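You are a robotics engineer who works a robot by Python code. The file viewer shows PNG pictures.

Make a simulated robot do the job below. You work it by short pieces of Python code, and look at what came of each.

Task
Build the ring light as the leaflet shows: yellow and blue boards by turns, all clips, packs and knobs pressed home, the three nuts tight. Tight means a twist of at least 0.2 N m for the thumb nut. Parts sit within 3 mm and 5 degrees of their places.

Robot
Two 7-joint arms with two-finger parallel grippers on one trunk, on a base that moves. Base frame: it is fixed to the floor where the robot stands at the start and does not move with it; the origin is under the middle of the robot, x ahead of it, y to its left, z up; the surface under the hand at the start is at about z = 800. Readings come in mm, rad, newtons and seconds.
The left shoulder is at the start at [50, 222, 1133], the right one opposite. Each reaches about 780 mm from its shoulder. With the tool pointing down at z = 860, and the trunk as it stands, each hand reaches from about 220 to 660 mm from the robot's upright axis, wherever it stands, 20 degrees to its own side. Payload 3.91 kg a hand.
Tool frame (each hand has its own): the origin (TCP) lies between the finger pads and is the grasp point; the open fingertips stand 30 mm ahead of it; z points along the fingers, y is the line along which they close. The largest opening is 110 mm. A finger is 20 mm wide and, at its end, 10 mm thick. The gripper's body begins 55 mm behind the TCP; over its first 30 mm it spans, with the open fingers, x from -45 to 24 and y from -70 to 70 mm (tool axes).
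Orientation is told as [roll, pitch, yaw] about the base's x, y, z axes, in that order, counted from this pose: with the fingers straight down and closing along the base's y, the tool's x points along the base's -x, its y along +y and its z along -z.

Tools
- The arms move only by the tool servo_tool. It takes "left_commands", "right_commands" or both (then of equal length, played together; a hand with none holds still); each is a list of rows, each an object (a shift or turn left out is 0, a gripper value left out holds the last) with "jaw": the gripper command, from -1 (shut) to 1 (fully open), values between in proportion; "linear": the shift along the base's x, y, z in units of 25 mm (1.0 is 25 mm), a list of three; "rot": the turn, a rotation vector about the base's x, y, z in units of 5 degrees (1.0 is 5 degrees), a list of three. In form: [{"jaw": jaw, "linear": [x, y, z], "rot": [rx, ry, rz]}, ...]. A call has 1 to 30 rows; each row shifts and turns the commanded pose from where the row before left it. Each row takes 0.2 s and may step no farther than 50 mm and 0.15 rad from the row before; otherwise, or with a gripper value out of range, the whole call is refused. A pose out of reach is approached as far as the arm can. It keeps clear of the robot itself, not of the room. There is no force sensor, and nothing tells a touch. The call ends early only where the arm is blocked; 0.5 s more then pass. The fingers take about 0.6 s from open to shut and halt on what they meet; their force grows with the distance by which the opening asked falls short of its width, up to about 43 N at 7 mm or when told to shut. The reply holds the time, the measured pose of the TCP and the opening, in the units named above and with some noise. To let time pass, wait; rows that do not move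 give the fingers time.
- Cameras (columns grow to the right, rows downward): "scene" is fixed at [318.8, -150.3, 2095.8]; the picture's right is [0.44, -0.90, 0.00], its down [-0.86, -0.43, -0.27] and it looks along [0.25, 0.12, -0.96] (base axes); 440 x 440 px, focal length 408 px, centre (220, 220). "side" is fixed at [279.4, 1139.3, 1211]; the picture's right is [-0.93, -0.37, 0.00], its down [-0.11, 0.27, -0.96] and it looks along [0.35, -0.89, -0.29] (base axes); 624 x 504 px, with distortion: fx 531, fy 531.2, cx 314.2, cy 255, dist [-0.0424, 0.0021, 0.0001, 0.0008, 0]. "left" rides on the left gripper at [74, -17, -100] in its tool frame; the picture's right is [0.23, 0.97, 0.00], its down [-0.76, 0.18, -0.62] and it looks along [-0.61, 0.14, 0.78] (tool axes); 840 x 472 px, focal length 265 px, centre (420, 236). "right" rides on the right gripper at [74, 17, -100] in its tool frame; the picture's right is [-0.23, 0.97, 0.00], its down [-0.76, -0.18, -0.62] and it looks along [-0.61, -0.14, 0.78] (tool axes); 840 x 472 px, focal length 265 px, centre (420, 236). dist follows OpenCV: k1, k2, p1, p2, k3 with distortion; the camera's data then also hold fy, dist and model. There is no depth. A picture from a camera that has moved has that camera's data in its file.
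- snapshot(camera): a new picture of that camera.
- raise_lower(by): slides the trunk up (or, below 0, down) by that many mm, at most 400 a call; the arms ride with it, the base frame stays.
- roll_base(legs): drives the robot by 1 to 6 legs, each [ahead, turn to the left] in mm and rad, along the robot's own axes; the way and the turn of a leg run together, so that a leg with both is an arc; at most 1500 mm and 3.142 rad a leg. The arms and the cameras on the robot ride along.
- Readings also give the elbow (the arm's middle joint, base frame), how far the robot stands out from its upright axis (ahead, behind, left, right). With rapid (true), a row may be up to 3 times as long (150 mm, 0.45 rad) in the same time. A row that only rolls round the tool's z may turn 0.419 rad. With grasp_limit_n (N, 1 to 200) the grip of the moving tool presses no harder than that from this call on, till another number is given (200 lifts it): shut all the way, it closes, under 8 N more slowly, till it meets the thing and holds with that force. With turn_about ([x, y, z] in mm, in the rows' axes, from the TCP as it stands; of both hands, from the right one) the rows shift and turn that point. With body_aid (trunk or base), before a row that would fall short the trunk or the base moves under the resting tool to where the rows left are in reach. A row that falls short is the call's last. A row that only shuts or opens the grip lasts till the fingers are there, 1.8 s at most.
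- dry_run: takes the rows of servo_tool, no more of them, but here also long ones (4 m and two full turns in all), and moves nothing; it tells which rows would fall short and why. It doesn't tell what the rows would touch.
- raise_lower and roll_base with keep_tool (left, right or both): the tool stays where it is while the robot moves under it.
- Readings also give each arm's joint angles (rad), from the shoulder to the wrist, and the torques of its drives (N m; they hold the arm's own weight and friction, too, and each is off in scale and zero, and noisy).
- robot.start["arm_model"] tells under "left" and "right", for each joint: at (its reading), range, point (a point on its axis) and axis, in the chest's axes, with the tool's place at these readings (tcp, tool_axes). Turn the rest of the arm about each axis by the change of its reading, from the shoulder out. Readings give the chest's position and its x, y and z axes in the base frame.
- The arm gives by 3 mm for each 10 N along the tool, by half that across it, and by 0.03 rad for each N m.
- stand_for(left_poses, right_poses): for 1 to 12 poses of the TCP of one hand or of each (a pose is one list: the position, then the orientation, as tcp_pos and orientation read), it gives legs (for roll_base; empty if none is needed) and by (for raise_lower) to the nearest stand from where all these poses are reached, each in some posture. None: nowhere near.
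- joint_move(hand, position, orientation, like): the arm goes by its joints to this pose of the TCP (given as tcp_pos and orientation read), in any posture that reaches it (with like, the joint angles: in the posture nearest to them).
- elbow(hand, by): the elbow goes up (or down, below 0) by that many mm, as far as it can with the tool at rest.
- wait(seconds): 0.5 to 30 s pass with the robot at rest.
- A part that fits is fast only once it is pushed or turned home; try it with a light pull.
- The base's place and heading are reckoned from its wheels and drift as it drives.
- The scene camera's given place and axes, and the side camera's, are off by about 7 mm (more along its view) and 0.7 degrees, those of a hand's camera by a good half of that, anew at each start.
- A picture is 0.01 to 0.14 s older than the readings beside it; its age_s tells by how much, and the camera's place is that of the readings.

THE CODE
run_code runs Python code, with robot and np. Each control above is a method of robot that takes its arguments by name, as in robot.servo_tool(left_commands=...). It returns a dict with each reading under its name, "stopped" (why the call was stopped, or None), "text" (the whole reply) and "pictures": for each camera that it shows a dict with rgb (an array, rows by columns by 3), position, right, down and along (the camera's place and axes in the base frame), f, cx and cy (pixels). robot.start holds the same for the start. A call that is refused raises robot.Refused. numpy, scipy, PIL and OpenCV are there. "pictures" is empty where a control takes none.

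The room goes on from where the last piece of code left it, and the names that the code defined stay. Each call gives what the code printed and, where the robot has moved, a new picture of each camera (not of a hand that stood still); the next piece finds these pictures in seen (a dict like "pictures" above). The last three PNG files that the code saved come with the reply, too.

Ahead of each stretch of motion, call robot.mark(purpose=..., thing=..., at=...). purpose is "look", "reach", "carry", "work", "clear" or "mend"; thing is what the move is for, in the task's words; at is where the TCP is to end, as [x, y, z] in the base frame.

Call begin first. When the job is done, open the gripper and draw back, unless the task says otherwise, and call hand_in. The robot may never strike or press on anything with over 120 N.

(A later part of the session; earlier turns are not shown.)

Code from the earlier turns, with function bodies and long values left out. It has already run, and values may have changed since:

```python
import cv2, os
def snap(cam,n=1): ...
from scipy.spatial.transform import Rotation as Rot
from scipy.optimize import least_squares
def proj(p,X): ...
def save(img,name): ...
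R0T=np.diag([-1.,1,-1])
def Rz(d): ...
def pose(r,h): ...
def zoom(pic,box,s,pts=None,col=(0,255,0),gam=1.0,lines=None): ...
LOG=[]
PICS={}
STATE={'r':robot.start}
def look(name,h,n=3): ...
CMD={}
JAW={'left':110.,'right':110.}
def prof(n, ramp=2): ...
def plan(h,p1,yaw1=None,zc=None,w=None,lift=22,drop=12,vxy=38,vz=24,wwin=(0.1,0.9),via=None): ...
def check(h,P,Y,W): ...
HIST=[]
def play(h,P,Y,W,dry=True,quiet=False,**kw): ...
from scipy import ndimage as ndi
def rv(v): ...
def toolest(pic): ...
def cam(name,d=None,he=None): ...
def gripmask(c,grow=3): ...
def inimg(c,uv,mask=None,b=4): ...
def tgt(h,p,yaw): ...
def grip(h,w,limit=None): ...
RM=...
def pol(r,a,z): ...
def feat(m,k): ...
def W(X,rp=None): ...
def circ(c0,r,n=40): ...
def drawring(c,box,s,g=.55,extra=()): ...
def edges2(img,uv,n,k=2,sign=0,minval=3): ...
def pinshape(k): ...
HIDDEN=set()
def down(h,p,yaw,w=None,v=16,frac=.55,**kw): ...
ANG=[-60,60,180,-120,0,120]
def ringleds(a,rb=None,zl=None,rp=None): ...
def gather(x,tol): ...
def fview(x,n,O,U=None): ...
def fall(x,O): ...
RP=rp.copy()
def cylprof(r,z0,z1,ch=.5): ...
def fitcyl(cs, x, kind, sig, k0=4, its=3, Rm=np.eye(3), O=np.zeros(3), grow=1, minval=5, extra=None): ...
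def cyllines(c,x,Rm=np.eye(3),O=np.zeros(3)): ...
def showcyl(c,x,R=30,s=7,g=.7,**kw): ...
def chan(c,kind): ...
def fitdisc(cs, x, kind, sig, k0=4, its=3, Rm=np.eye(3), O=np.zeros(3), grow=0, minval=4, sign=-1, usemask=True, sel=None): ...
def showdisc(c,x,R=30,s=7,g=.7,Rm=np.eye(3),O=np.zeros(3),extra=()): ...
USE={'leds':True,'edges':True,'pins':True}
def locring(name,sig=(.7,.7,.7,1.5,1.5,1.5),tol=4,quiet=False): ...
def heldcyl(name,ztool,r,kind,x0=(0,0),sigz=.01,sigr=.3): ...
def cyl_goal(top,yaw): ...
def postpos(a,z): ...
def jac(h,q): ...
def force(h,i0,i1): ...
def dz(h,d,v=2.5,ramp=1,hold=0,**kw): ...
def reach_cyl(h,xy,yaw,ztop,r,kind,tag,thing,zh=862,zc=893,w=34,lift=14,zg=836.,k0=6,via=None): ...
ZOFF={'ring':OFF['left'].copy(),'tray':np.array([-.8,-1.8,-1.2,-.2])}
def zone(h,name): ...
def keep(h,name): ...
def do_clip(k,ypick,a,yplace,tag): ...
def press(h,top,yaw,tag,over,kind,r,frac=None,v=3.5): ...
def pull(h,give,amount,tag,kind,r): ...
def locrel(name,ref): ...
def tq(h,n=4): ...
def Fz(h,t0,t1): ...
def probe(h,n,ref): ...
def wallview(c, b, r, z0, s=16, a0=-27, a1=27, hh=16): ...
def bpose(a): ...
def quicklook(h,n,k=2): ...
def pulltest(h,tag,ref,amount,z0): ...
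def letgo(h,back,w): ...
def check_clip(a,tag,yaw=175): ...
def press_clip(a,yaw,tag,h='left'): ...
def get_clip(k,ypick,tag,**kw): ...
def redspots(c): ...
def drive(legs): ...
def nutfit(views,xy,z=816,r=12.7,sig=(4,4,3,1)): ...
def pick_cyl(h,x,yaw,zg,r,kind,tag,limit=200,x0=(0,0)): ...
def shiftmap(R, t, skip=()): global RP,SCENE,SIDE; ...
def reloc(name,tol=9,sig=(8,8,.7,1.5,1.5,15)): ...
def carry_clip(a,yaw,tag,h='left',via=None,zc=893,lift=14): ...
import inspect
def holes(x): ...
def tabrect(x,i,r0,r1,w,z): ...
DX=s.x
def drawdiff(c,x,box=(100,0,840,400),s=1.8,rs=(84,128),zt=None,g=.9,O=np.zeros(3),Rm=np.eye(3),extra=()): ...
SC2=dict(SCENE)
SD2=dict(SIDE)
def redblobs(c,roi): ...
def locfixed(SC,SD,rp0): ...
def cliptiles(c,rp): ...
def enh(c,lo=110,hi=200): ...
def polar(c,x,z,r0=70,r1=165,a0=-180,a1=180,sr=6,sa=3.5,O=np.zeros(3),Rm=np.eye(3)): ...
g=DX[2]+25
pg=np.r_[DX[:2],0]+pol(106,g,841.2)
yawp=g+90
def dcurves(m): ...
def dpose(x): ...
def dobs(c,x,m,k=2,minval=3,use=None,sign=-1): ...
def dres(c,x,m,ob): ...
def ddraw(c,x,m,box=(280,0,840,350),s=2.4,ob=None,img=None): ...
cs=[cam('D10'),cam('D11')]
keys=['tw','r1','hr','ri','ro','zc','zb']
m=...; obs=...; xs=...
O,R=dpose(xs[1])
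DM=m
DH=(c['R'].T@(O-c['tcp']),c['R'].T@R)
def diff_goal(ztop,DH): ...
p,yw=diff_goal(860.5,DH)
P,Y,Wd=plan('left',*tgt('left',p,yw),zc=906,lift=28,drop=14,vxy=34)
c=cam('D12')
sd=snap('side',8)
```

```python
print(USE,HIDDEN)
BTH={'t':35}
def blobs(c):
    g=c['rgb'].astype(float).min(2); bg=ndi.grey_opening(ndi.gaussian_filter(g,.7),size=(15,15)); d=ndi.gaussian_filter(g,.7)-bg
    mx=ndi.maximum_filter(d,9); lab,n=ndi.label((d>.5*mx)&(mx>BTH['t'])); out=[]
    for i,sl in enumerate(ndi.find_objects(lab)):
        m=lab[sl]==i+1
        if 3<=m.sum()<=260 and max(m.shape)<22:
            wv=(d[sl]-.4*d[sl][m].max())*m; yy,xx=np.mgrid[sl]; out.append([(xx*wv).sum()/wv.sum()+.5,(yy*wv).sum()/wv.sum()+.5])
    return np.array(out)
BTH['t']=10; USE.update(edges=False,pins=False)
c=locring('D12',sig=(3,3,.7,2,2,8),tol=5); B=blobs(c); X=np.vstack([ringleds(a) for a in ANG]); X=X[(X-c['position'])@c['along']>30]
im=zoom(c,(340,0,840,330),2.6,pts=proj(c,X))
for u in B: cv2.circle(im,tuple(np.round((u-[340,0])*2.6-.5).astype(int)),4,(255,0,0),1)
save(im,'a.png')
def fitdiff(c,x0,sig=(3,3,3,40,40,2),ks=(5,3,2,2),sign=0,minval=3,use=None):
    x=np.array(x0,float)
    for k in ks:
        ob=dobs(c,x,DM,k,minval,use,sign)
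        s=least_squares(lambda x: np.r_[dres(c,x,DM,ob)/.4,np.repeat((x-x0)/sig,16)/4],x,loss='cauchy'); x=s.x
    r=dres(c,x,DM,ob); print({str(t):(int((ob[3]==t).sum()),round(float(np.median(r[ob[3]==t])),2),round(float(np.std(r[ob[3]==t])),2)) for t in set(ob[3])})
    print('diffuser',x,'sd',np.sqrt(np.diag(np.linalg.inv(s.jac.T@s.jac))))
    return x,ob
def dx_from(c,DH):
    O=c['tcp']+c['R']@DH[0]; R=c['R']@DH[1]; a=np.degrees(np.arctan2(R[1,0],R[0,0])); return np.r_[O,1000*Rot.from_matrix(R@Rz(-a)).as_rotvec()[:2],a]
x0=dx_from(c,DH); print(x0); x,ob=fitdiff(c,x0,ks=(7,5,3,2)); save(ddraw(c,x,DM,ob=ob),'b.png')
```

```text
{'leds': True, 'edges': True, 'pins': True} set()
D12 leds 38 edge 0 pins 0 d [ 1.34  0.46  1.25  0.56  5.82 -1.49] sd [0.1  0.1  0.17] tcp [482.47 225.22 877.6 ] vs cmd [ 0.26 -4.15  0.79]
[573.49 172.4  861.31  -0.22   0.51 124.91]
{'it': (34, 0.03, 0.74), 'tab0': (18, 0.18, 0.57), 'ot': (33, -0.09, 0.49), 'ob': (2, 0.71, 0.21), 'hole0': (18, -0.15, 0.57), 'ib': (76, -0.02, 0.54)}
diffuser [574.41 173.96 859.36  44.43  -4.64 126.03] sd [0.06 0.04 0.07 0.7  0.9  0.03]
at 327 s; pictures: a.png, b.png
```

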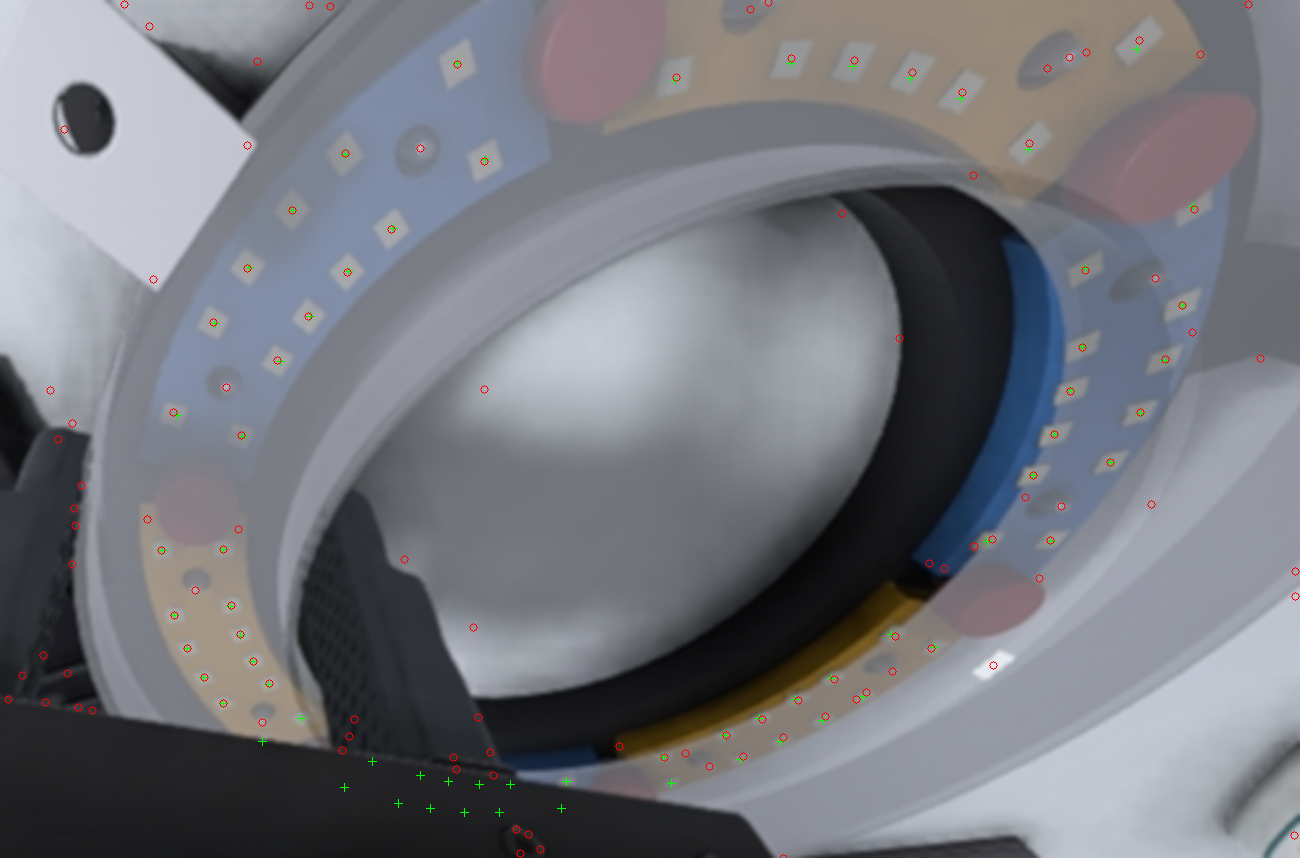

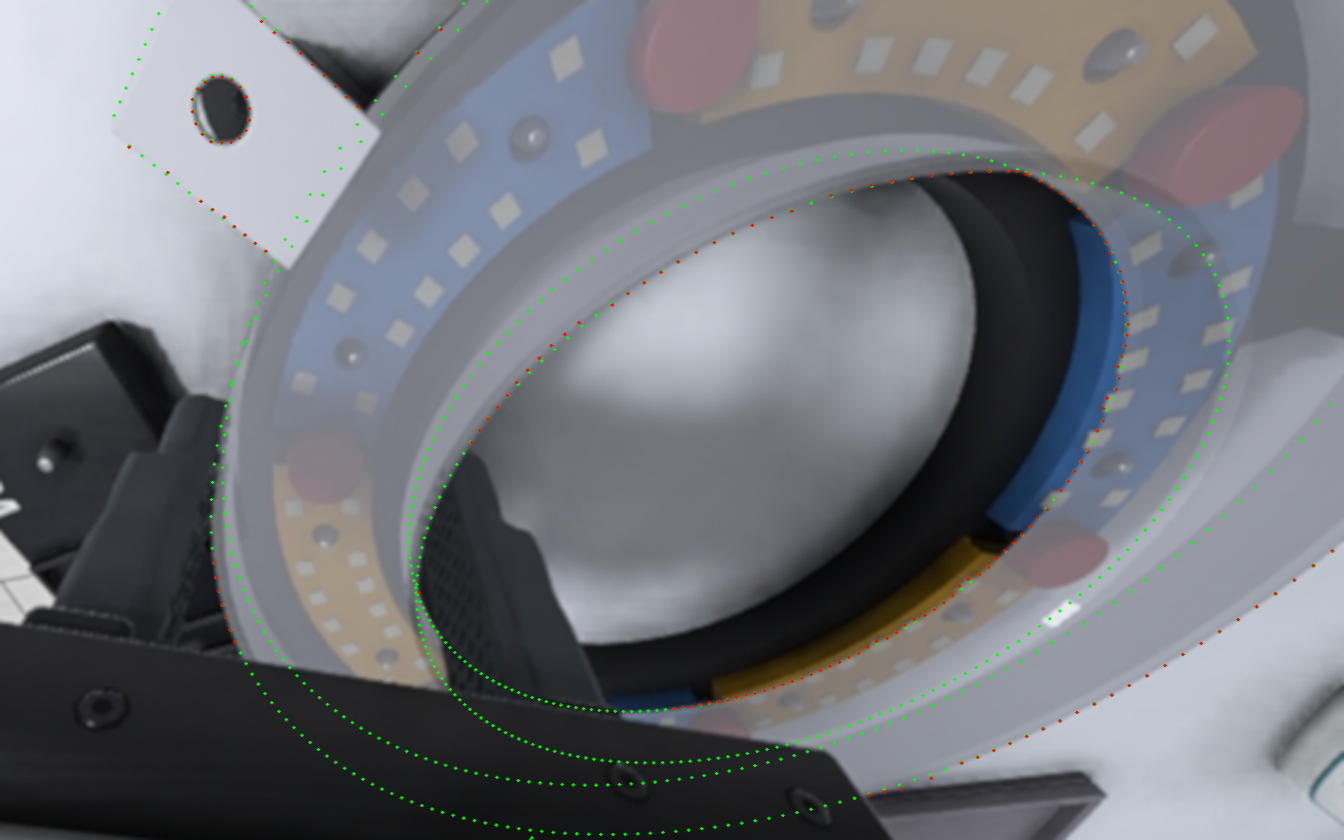

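```python
def ledfit(c,X,tol=4):
    # local centroid of each LED on a colour channel that tells it from its board
    im=c['rgb'].astype(np.float32); out=[]; idx=[]
    uv=proj(c,X); ok=inimg(c,uv,gripmask(c,4),8)&((X-c['position'])@c['along']>30)
    for i in np.where(ok)[0]:
        a=np.arange(-5,5.01,.25); A,B=np.meshgrid(a,a); P=X[i]+np.stack([A,B,0*A],-1).reshape(-1,3)
        m=(proj(c,P)-.5).reshape(A.shape+(2,)).astype(np.float32); t=cv2.remap(im,m[...,0],m[...,1],cv2.INTER_CUBIC)
        rr=np.hypot(A,B); bg=np.median(t[(rr>3.8)&(rr<5)],0); fg=t[rr<1].mean(0); d=fg-bg
        if np.linalg.norm(d)<14: continue
        w=((t-bg)@d)/(d@d); lab,n=ndi.label(w>.5); k=lab[20,20]
        if k==0: continue
        mm=lab==k; ar=mm.sum()/16
        if not 9<ar<26 or mm[0].any() or mm[-1].any() or mm[:,0].any() or mm[:,-1].any(): continue
        ww=np.clip(w-.3,0,.4)*ndi.binary_dilation(mm,iterations=2); q=X[i]+[(A*ww).sum()/ww.sum(),(B*ww).sum()/ww.sum(),0]
        out.append(proj(c,q[None])[0]); idx.append(i)
    return np.array(idx),np.array(out)
def locleds(name,sig=(3,3,1.5,3,3,8),quiet=False):
    pic=PICS[name]; d=pic.get('d',np.zeros(6)).copy(); X=np.vstack([ringleds(a) for a in ANG])
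    for it in range(2):
        i,uv=ledfit(cam(name,d),X)
        f=lambda d: np.r_[np.repeat(d/sig,16)/4,((proj(cam(name,d),X[i])-uv)/.4).ravel()]
        s=least_squares(f,d,loss='cauchy'); d=s.x
    pic['d']=d; c=cam(name); r=proj(c,X[i])-uv
    if not quiet:
        print(name,'leds',len(i),'d',d,'tcp',c['tcp'])
        for b in range(6):
            k=i//12==b
            if k.any(): print('  board',ANG[b],k.sum(),'mean px',r[k].mean(0),'sd',r[k].std(0))
    return c
c=locleds('D12'); x,ob=fitdiff(c,x,ks=(3,2,2))
def dholes(x): O,R=dpose(x); return np.array([O+R@pol(DM['rh'],-120*i,0) for i in range(3)])
def studs(): return W([feat(RM,('stud',a)) for a in (120,0,-120)])
print(dholes(x)-studs())
sc=snap('scene',8); SC2['rgb']=sc['rgb']
def tabtiles(cs,x):
    rows=[]
    for cc,R_,s_ in cs:
        T=[]
        for H,S in zip(dholes(x),studs()):
            u=np.round(proj(cc,H[None])[0]).astype(int); T.append(zoom(cc,(u[0]-R_,u[1]-R_,u[0]+R_,u[1]+R_),s_,lines=[proj(cc,circ(H,4)),proj(cc,np.array([S,S-[0,0,15]]))]))
        rows.append(np.hstack(T))
    return np.vstack(rows)
save(tabtiles([(SD2,14,14),(SC2,14,14)],x),'a.png')
save(drawring(c,(220,0,840,330),2.2,g=1.),'b.png')
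```

```text
D12 leds 42 d [ 1.36  0.37  0.86 -0.75  5.13 -2.38] tcp [482.49 225.13 877.21]
  board -60 4 mean px [-0.62 -0.28] sd [0.17 0.21]
  board 60 7 mean px [-0.19  1.47] sd [0.17 0.55]
  board 180 11 mean px [-0.05  0.12] sd [0.35 0.12]
  board 0 8 mean px [ 0.15 -0.37] sd [0.56 0.59]
  board 120 12 mean px [ 0.52 -0.1 ] sd [0.4  0.51]
{'it': (34, 0.03, 0.74), 'tab0': (19, 0.21, 0.59), 'ot': (33, -0.09, 0.49), 'ob': (2, 0.7, 0.21), 'hole0': (18, -0.17, 0.54), 'ib': (76, -0.03, 0.54)}
diffuser [574.4  173.77 859.11  43.11  -5.31 125.99] sd [0.06 0.04 0.07 0.7  0.9  0.03]
[[-1.75 -0.14 14.33]
 [-0.04  3.67 11.07]
 [ 2.37  0.48  3.46]]
at 327 s; pictures: a.png, b.png
```

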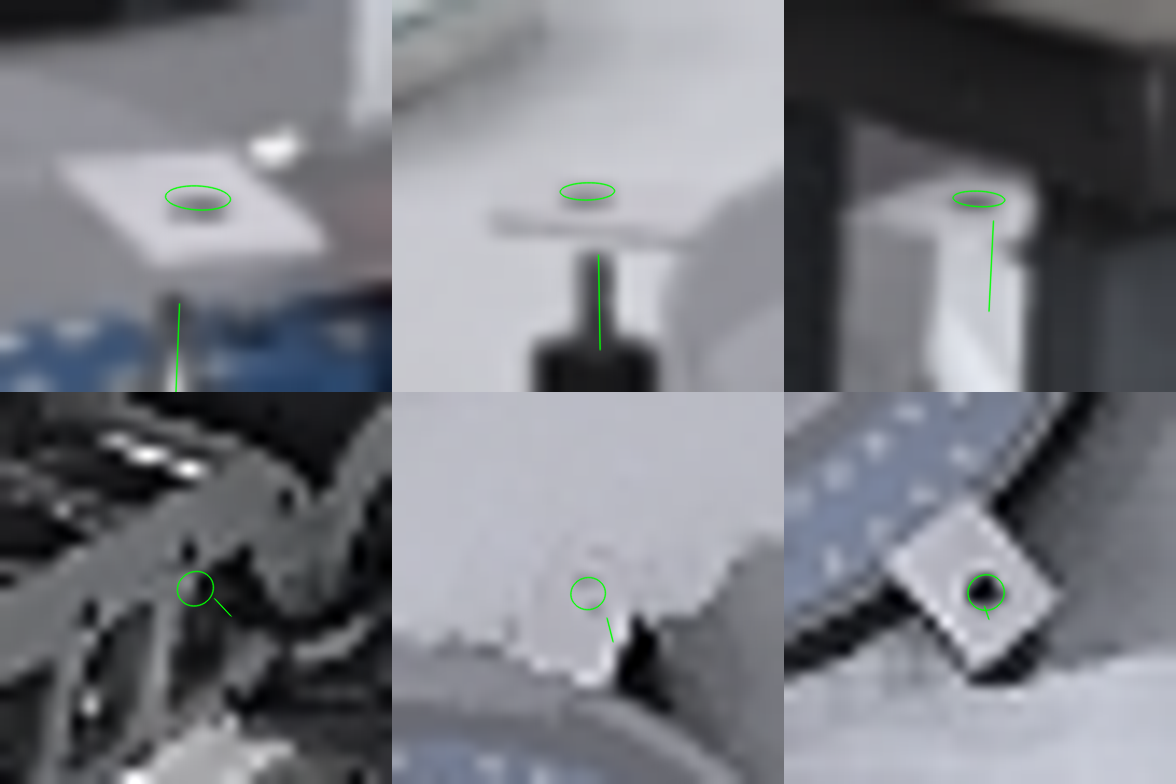

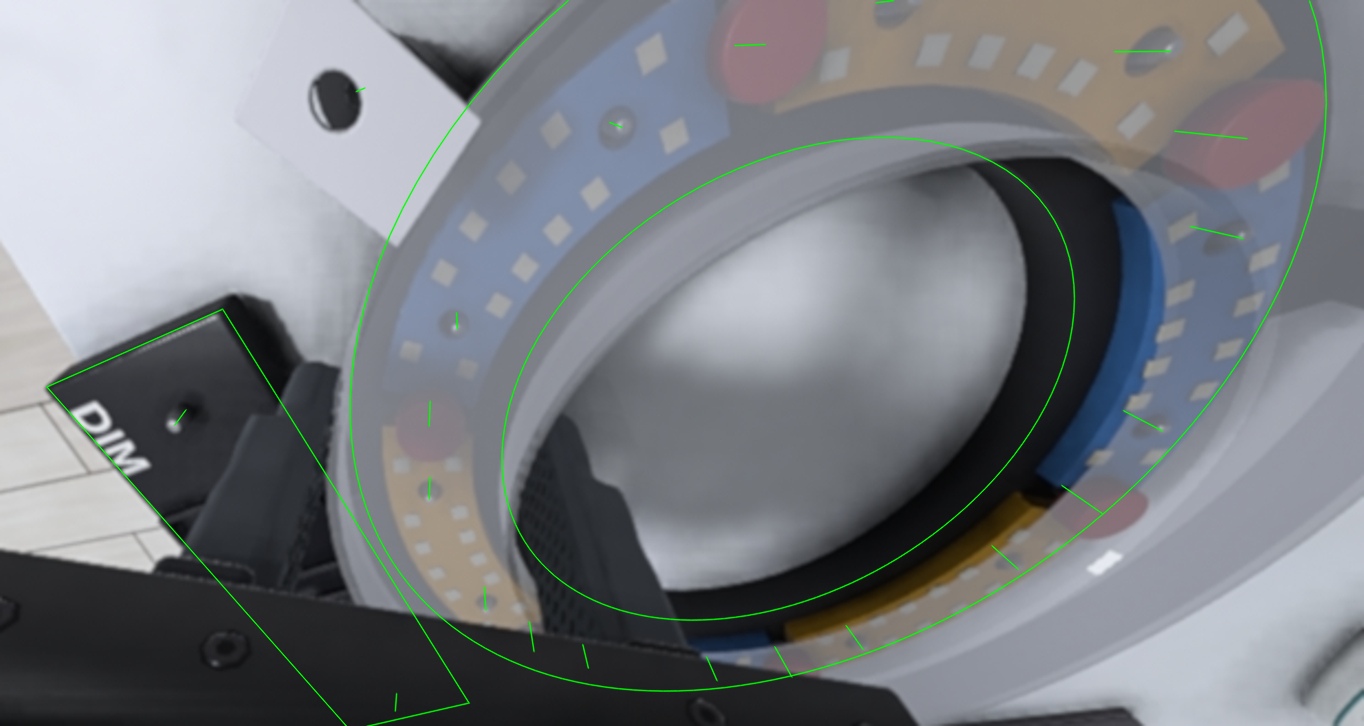

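```python
TILT={'left':np.zeros(3),'right':np.zeros(3)}; TGOAL={'left':None,'right':None}
def Rcmd(y,t): return Rz(y)@R0T@rv(t)
def torows(h,P,Y,W):
    p=CMD[h]['p']; y=CMD[h]['yaw']; rows=[]; t0=TILT[h]; t1=t0 if TGOAL[h] is None else TGOAL[h]; tp=t0; n=len(P); s=prof(n,2) if n>2 else np.arange(1,n+1)/n
    for k,(a,b,c) in enumerate(zip(P,Y,W)):
        t=t0+(t1-t0)*s[k]; r=np.degrees(Rot.from_matrix(Rcmd(b,t)@Rcmd(y,tp).T).as_rotvec())/5
        rows.append({'jaw':float(np.clip(c/55-1,-1,1)),'linear':[float(x) for x in (a-p)/25],'rot':[float(x) for x in r]}); p=a; y=b; tp=t
    return rows
def play(h,P,Y,W,dry=True,quiet=False,**kw):
    P=np.array(P,float);Y=np.array(Y,float);W=np.array(W,float)
    if dry:
        t=check(h,P,Y,W)
        if 'every row is in reach' not in t: raise RuntimeError(t)
    for i in range(0,len(P),30):
        sl=slice(i,i+30)
        r=robot.servo_tool(**{h+'_commands':torows(h,P[sl],Y[sl],W[sl])},**kw)
        CMD[h]={'p':P[sl][-1].copy(),'yaw':float(Y[sl][-1])}; JAW[h]=float(W[sl][-1]); STATE['r']=r; LOG.append(r)
        if TGOAL[h] is not None: TILT[h]=TGOAL[h]; TGOAL[h]=None
        p,R=pose(r,h); e=p-CMD[h]['p']; er=Rot.from_matrix(R@Rcmd(CMD[h]['yaw'],TILT[h]).T).as_rotvec()
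        HIST.append(dict(h=h,cmd=CMD[h]['p'].copy(),yaw=CMD[h]['yaw'],p=p,R=R,q=r[h+'_joint angles'],tq=r[h+'_joint torques'],w=r[h+'_grip_width'],t=r['time_s'],chest=r['chest position'],base=r['robot x, y, heading']))
        if not quiet: print('%s t=%.1f n=%d cmd'%(h,r['time_s'],len(P[sl])),CMD[h]['p'],'%.1f'%CMD[h]['yaw'],'err',e,'mrad',np.round(er*1000),'w',r[h+'_grip_width'],'q',np.array(r[h+'_joint angles']),'elb z',r[h+'_elbow'][2])
        if r.get('stopped'):
            print('STOPPED',r['stopped'],r['text']); raise RuntimeError('stopped')
    return r
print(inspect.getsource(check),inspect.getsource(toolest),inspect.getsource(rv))
def correction(h,c,x,xgoal):
    O,R=dpose(x); O1,R1=dpose(xgoal); D=R1@R.T; dp=O1+D@(c['tcp']-O)-c['tcp']
    Rn=D@Rcmd(CMD[h]['yaw'],TILT[h]); y=CMD[h]['yaw']+np.degrees(Rot.from_matrix(D).as_rotvec()[2]); t=1000*Rot.from_matrix((Rz(y)@R0T).T@Rn).as_rotvec()
    return dp,y,t
dp,y,t=correction('left',c,x,np.r_[RP[:2],849.5+6.5,0,0,RP[2]+120]); print(dp,y-CMD['left']['yaw'],t)
```

```text
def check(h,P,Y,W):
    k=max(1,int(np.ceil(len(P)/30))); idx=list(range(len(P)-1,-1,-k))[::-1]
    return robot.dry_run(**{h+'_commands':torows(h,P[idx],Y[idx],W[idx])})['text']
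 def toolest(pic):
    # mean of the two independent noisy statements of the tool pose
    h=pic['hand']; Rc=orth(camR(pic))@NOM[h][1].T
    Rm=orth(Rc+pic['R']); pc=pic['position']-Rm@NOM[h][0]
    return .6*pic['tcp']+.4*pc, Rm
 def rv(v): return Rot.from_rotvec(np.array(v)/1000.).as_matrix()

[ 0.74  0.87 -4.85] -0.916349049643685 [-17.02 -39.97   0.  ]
at 327 s; pictures: none, as the robot has not moved
```

```python
robot.mark(purpose='carry',thing='diffuser',at=[483.,226.,853.])
TGOAL['left']=t; p0=CMD['left']['p']; y0=CMD['left']['yaw']; s=prof(3,2)
play('left',p0+np.outer(s,dp),y0+(y-y0)*s,np.full(3,JAW['left']))
def dlook(name,DH):
    look(name,'left',10); PICS[name]['d']=PICS[DLAST['n']]['d'].copy(); c=locleds(name); x,ob=fitdiff(c,dx_from(c,DH),ks=(4,3,2,2)); print(dholes(x)-studs()); DLAST['n']=name
    sd=snap('side',8); SD2['rgb']=sd['rgb']; sc=snap('scene',8); SC2['rgb']=sc['rgb']
    save(tabtiles([(SD2,14,14),(SC2,14,14)],x),'a.png'); im=ddraw(c,x,DM,ob=ob); S=studs()[0]; 
    im2=zoom(c,(330,0,430,100),8.4,lines=[proj(c,circ(S,3)),proj(c,circ(S-[0,0,15],3))]); save(im,'b.png'); save(im2,'c.png')
    O,R=dpose(x); return c,x,(c['R'].T@(O-c['tcp']),c['R'].T@R)
O,R=dpose(x); DH=(c['R'].T@(O-c['tcp']),c['R'].T@R); DLAST={'n':'D12'}
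c,x,DH=dlook('D13',DH)
```

```text
left t=327.9 n=3 cmd [482.95 230.23 871.96] 239.0 err [ 0.25 -3.63  0.64] mrad [6. 2. 7.] w 46.6 q [ 0.73  2.47 -1.9   1.96 -0.96  0.61  0.91] elb z 1294.1
D13 cam rel [ 73.25 -17.83 -97.82] rot dev mrad [-0.79 -2.55  1.3 ]
D13 leds 29 d [ 0.99 -0.08  0.11 -3.5   2.45 -3.36] tcp [483.71 226.35 871.89]
  board 60 7 mean px [-0.09  0.08] sd [0.21 0.27]
  board 180 11 mean px [0.11 0.05] sd [0.38 0.2 ]
  board 120 11 mean px [ 0.   -0.32] sd [0.58 0.61]
{'it': (35, 0.04, 0.74), 'tab0': (19, 0.25, 0.45), 'ot': (33, -0.02, 0.38), 'ob': (2, 0.04, 0.21), 'hole0': (18, -0.12, 0.36), 'ib': (78, -0.02, 0.59)}
diffuser [574.96 173.1  856.02  -8.06  -1.59 125.29] sd [0.06 0.04 0.07 0.66 0.95 0.03]
[[0.29 0.33 5.42]
 [0.7  1.23 6.65]
 [1.26 0.43 7.52]]
at 328 s; pictures: scene, left, side, a.png, b.png, c.png
```

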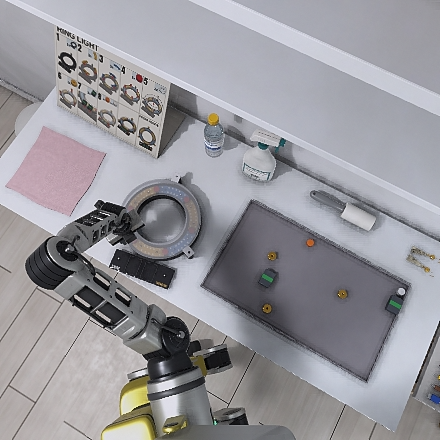

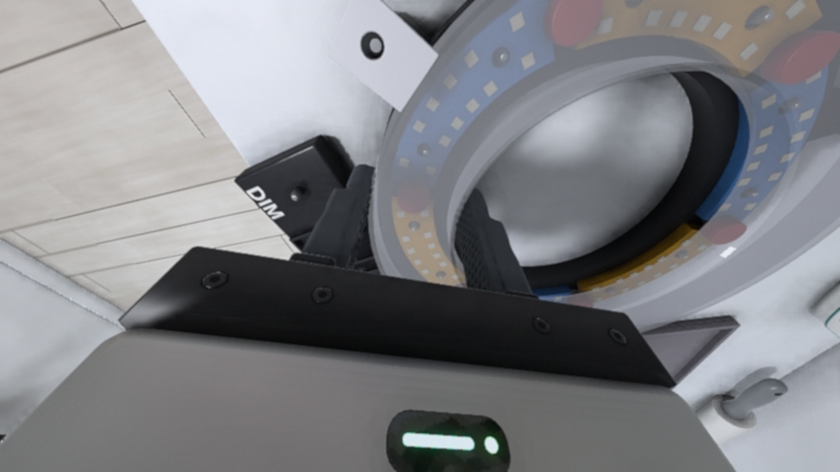

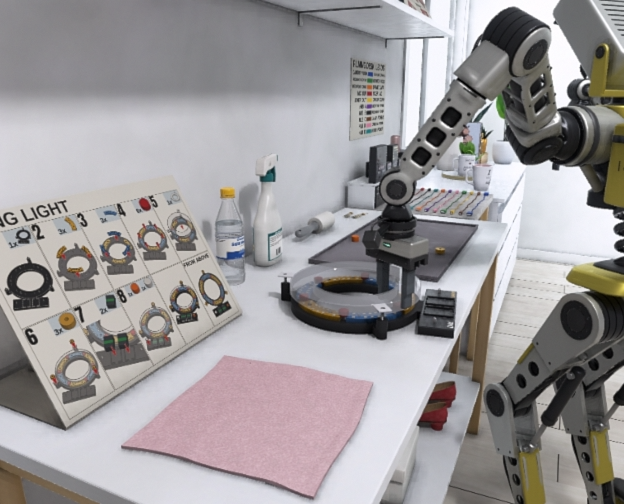

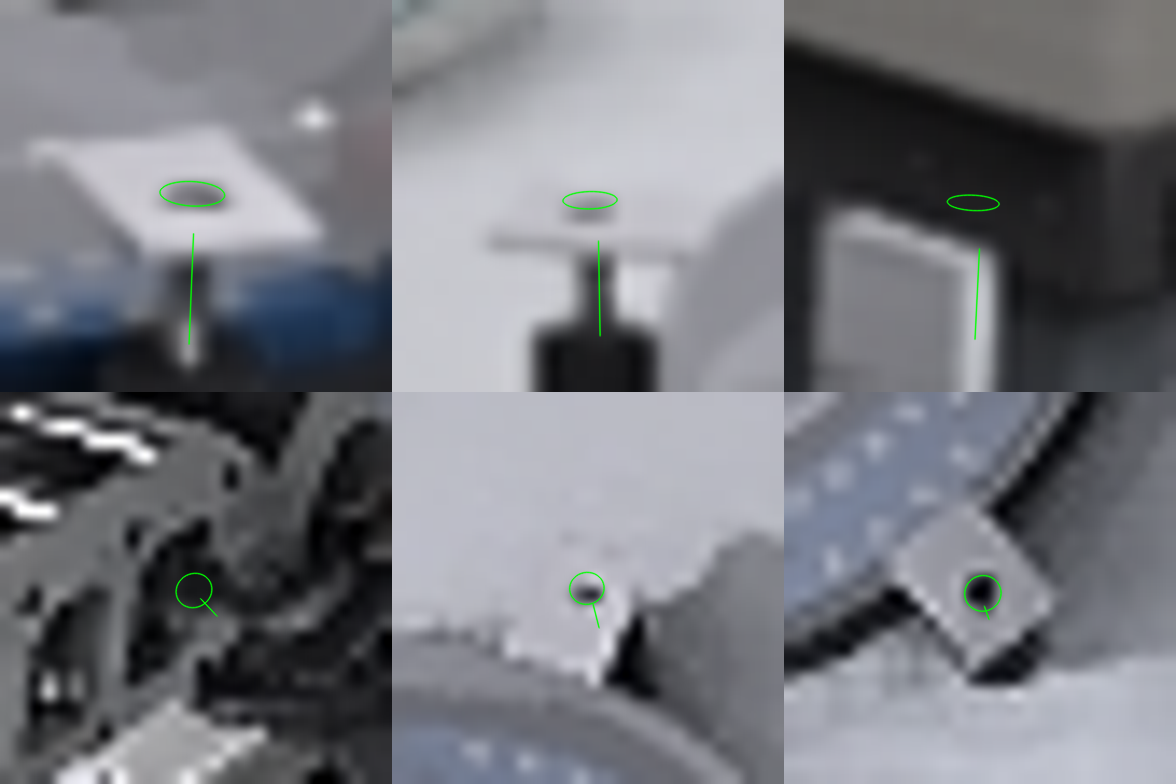

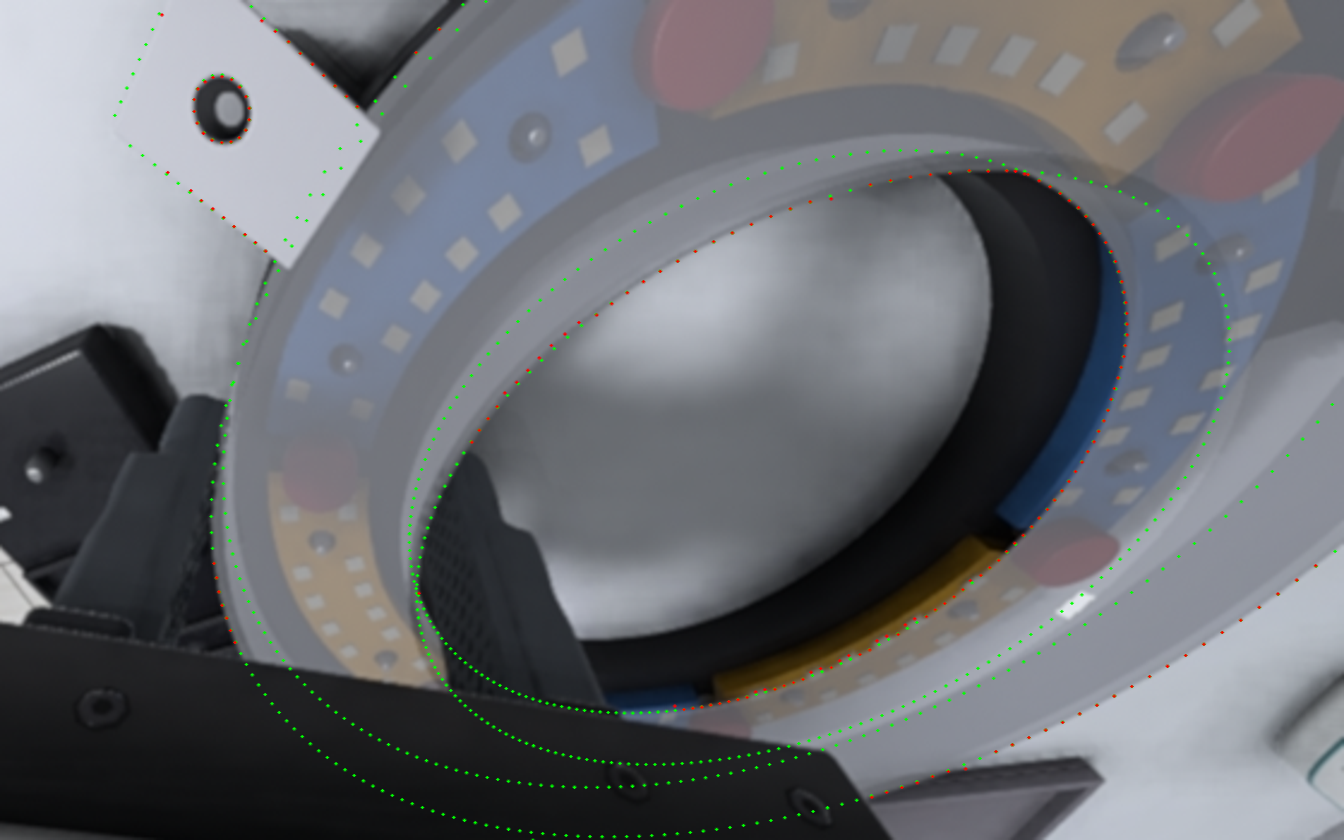

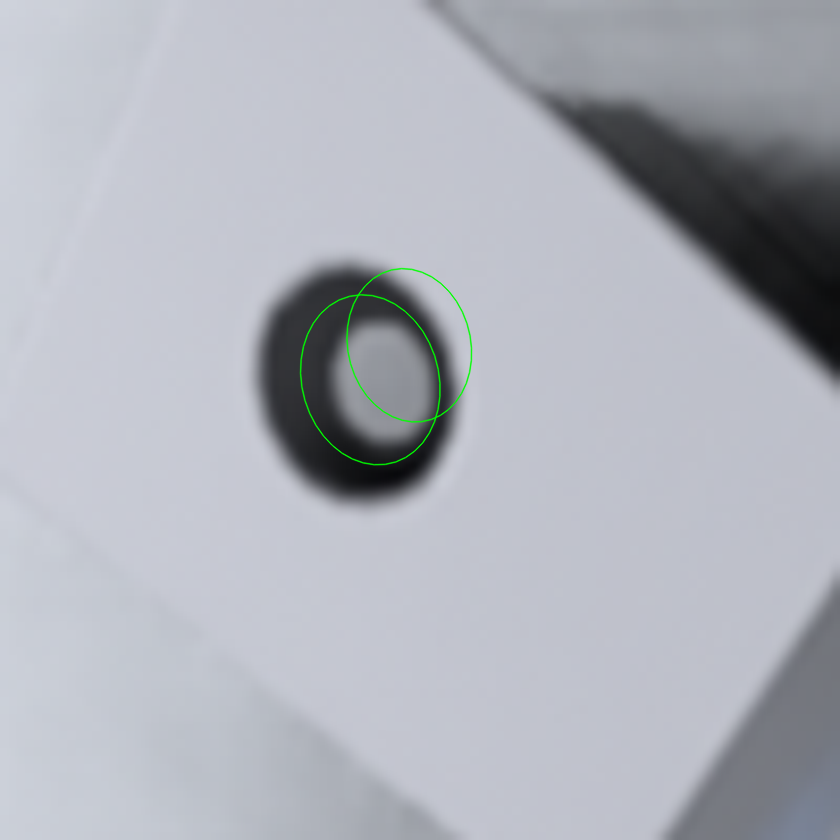

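```python
xc=x.copy(); xc[:2]+=[-.35,.2]; xc[3]+=2
dp,y,t=correction('left',c,xc,np.r_[RP[:2],x[2],0,0,RP[2]+120]); print(dp,y-CMD['left']['yaw'],t)
p0=CMD['left']['p']; y0=CMD['left']['yaw']; TGOAL['left']=t
u=np.array([.6,1,1,1,1,1]); zz=np.array([.5,1.8,3.8,6.3,8.8,10.5])
play('left',p0+np.outer(u,dp)-np.outer(zz,[0,0,1]),y0+(y-y0)*u,np.full(6,JAW['left']))
c,x,DH=dlook('D14',DH); print(force('left',-2,-1))
```

```text
[-0.17 -0.61  0.47] -0.21839357301118412 [-12.54 -35.59  -0.05]
left t=329.5 n=6 cmd [482.78 229.62 861.92] 238.8 err [-0.48 -3.72 -1.22] mrad [ 1.  3. 10.] w 46.6 q [ 0.73  2.44 -1.92  1.96 -0.97  0.58  0.92] elb z 1290.4
D14 cam rel [  73.53  -16.55 -100.16] rot dev mrad [0.64 0.41 2.18]
D14 leds 43 d [ 1.1   0.16  1.38 -0.42  4.35  1.15] tcp [483.42 225.83 862.15]
  board -60 6 mean px [-0.79 -0.15] sd [0.12 0.13]
  board 60 7 mean px [-0.2  1.9] sd [0.14 0.43]
  board 180 9 mean px [-0.28  0.07] sd [0.13 0.18]
  board 0 9 mean px [ 0.35 -0.09] sd [0.33 0.26]
  board 120 12 mean px [0.58 0.05] sd [0.36 0.49]
{'it': (35, -0.04, 0.59), 'tab0': (25, 0.06, 0.37), 'ot': (31, -0.31, 0.37), 'ob': (2, -0.19, 0.1), 'hole0': (18, 0.0, 0.82), 'ib': (78, -0.1, 0.19)}
diffuser [574.92 172.87 845.27  -1.65   1.9  125.52] sd [0.07 0.04 0.08 0.69 0.87 0.03]
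[[-0.24 -0.23 -4.25]
 [ 0.6   1.59 -4.52]
 [ 1.76 -0.05 -3.87]]
[-0.26  0.21  2.99 -0.1   0.03 -0.05]
at 329 s; pictures: scene, left, side, a.png, b.png, c.png
```

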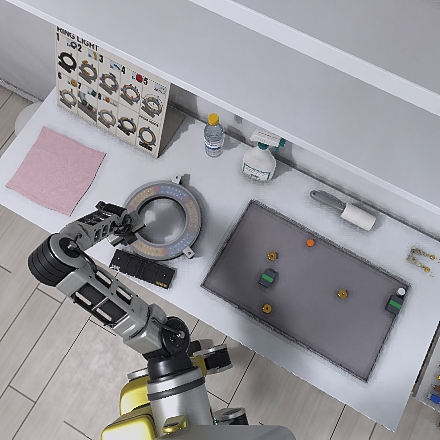

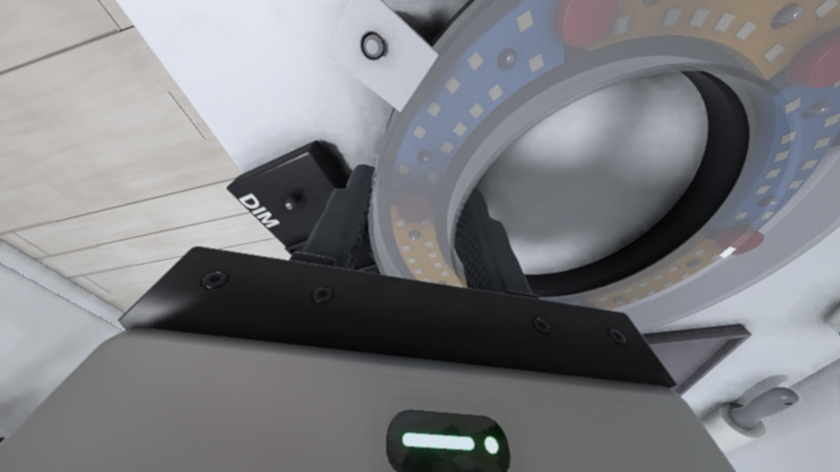

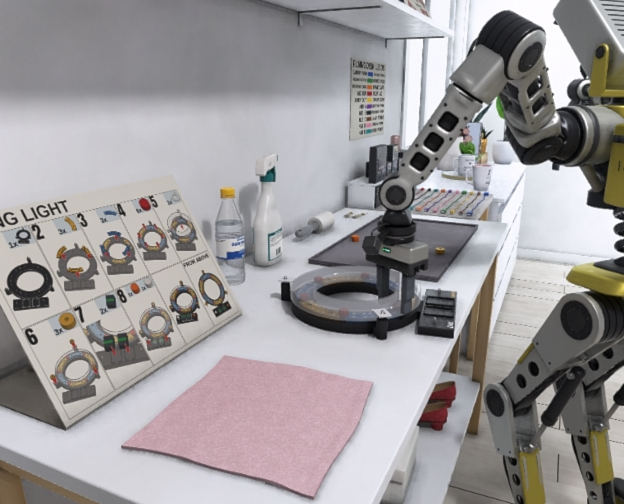

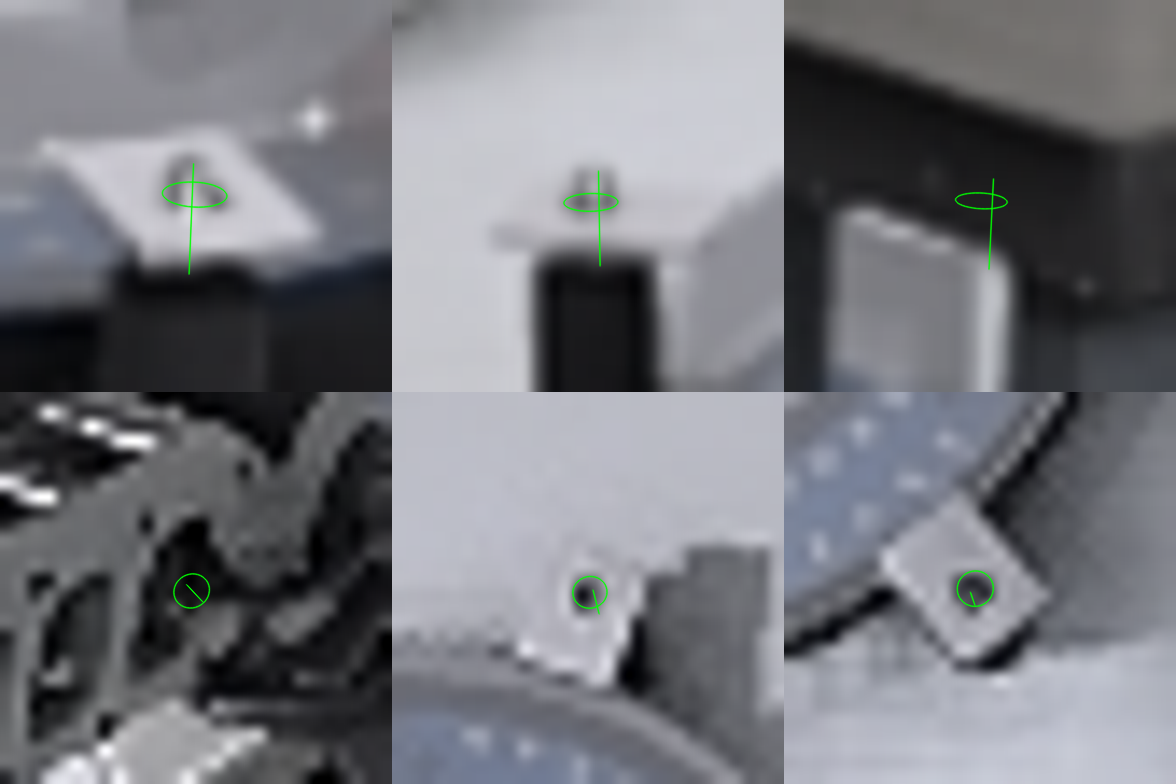

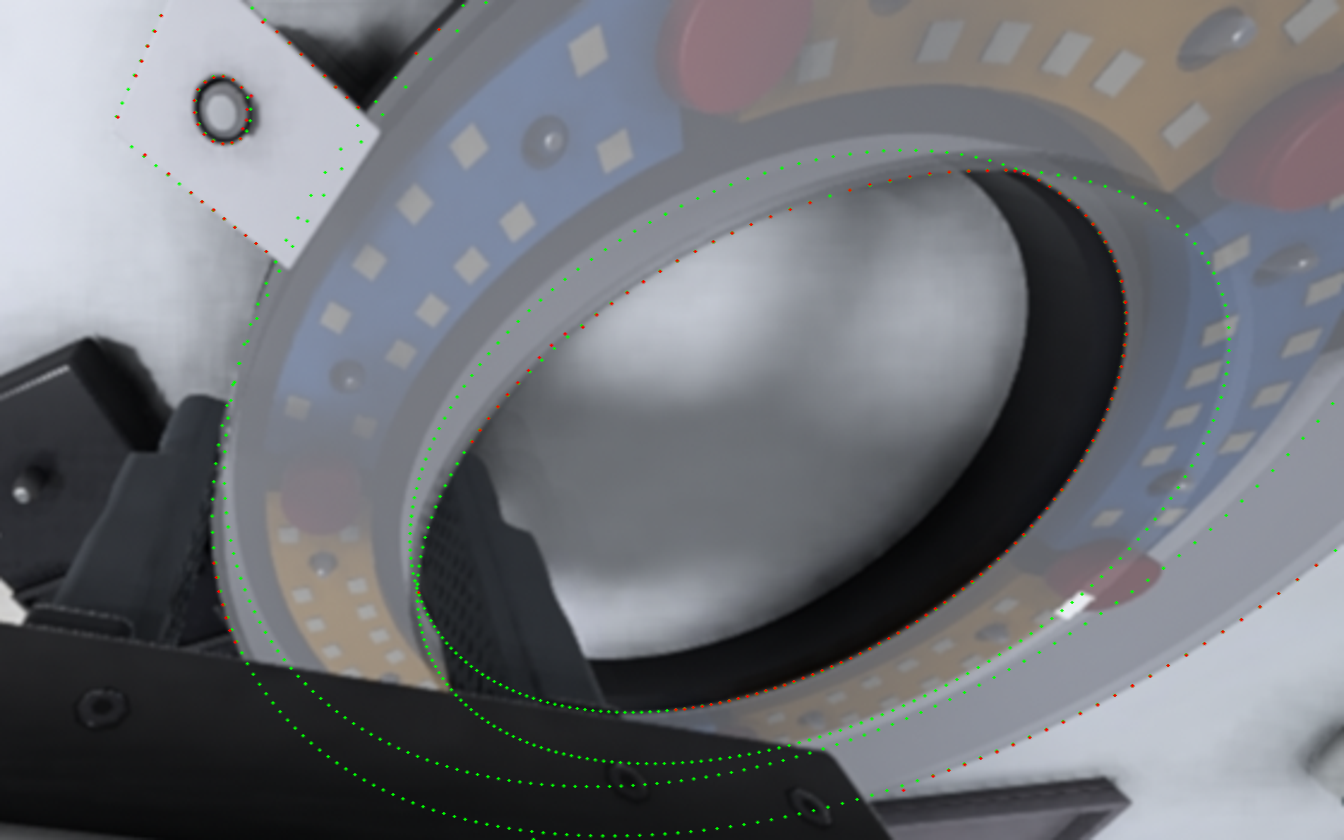

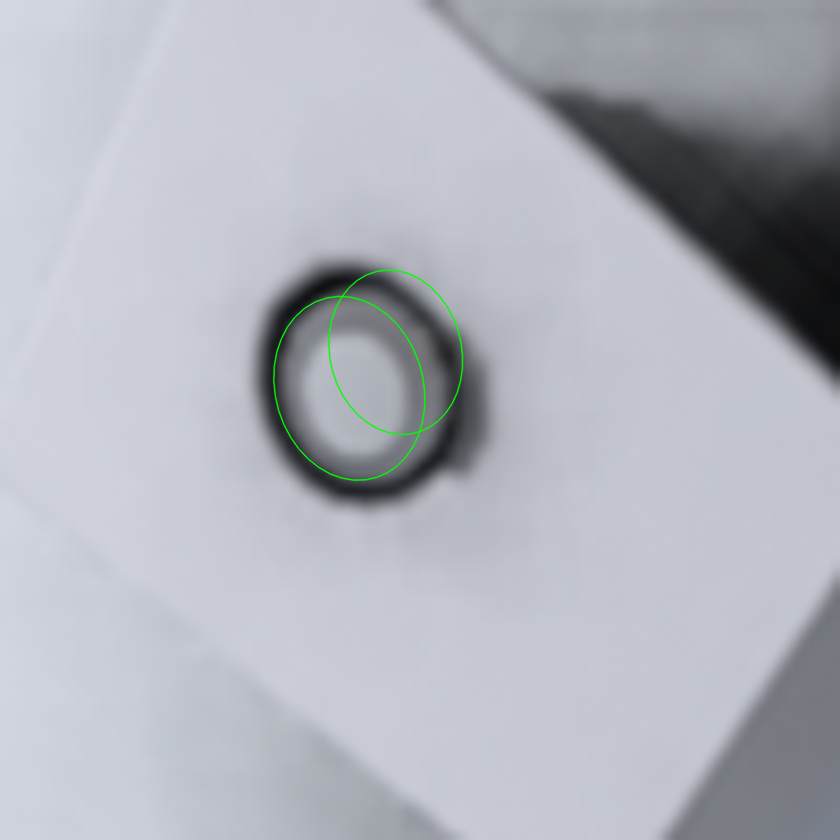

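```python
dz('left',-8.8,v=3.,ramp=1)
c,x,DH=dlook('D15',DH); print(force('left',-2,-1))
```

```text
left t=330.5 n=4 cmd [482.78 229.62 853.12] 238.8 err [-0.28 -4.62  0.28] mrad [3. 1. 9.] w 46.6 q [ 0.74  2.42 -1.94  1.95 -0.98  0.56  0.92] elb z 1284.9
D15 cam rel [  75.79  -18.11 -100.22] rot dev mrad [ 0.25 -2.23  0.83]
D15 leds 34 d [ 0.64  0.08  0.89  0.99  3.85 -1.59] tcp [483.09 225.89 854.38]
  board -60 5 mean px [-0.02 -0.23] sd [0.07 0.19]
  board 60 6 mean px [-0.09  0.92] sd [0.21 0.51]
  board 180 7 mean px [-0.26  0.02] sd [0.13 0.25]
  board 0 5 mean px [ 1.12 -0.5 ] sd [0.84 0.61]
  board 120 11 mean px [ 0.26 -0.26] sd [0.39 0.57]
{'it': (33, -0.06, 0.64), 'tab0': (26, 0.06, 0.39), 'ot': (34, -0.32, 0.28), 'ob': (2, -0.21, 0.18), 'hole0': (18, 0.04, 0.93), 'ib': (78, -0.11, 0.18)}
diffuser [574.55 172.72 837.65  -0.56   0.79 125.39] sd [0.07 0.04 0.07 0.7  0.87 0.03]
[[ -0.32  -0.18 -11.83]
 [  0.27   1.09 -11.96]
 [  1.07  -0.06 -11.71]]
[-0.03  0.16 -3.9   0.04  0.04  0.09]
at 331 s; pictures: scene, left, side, a.png, b.png, c.png
```

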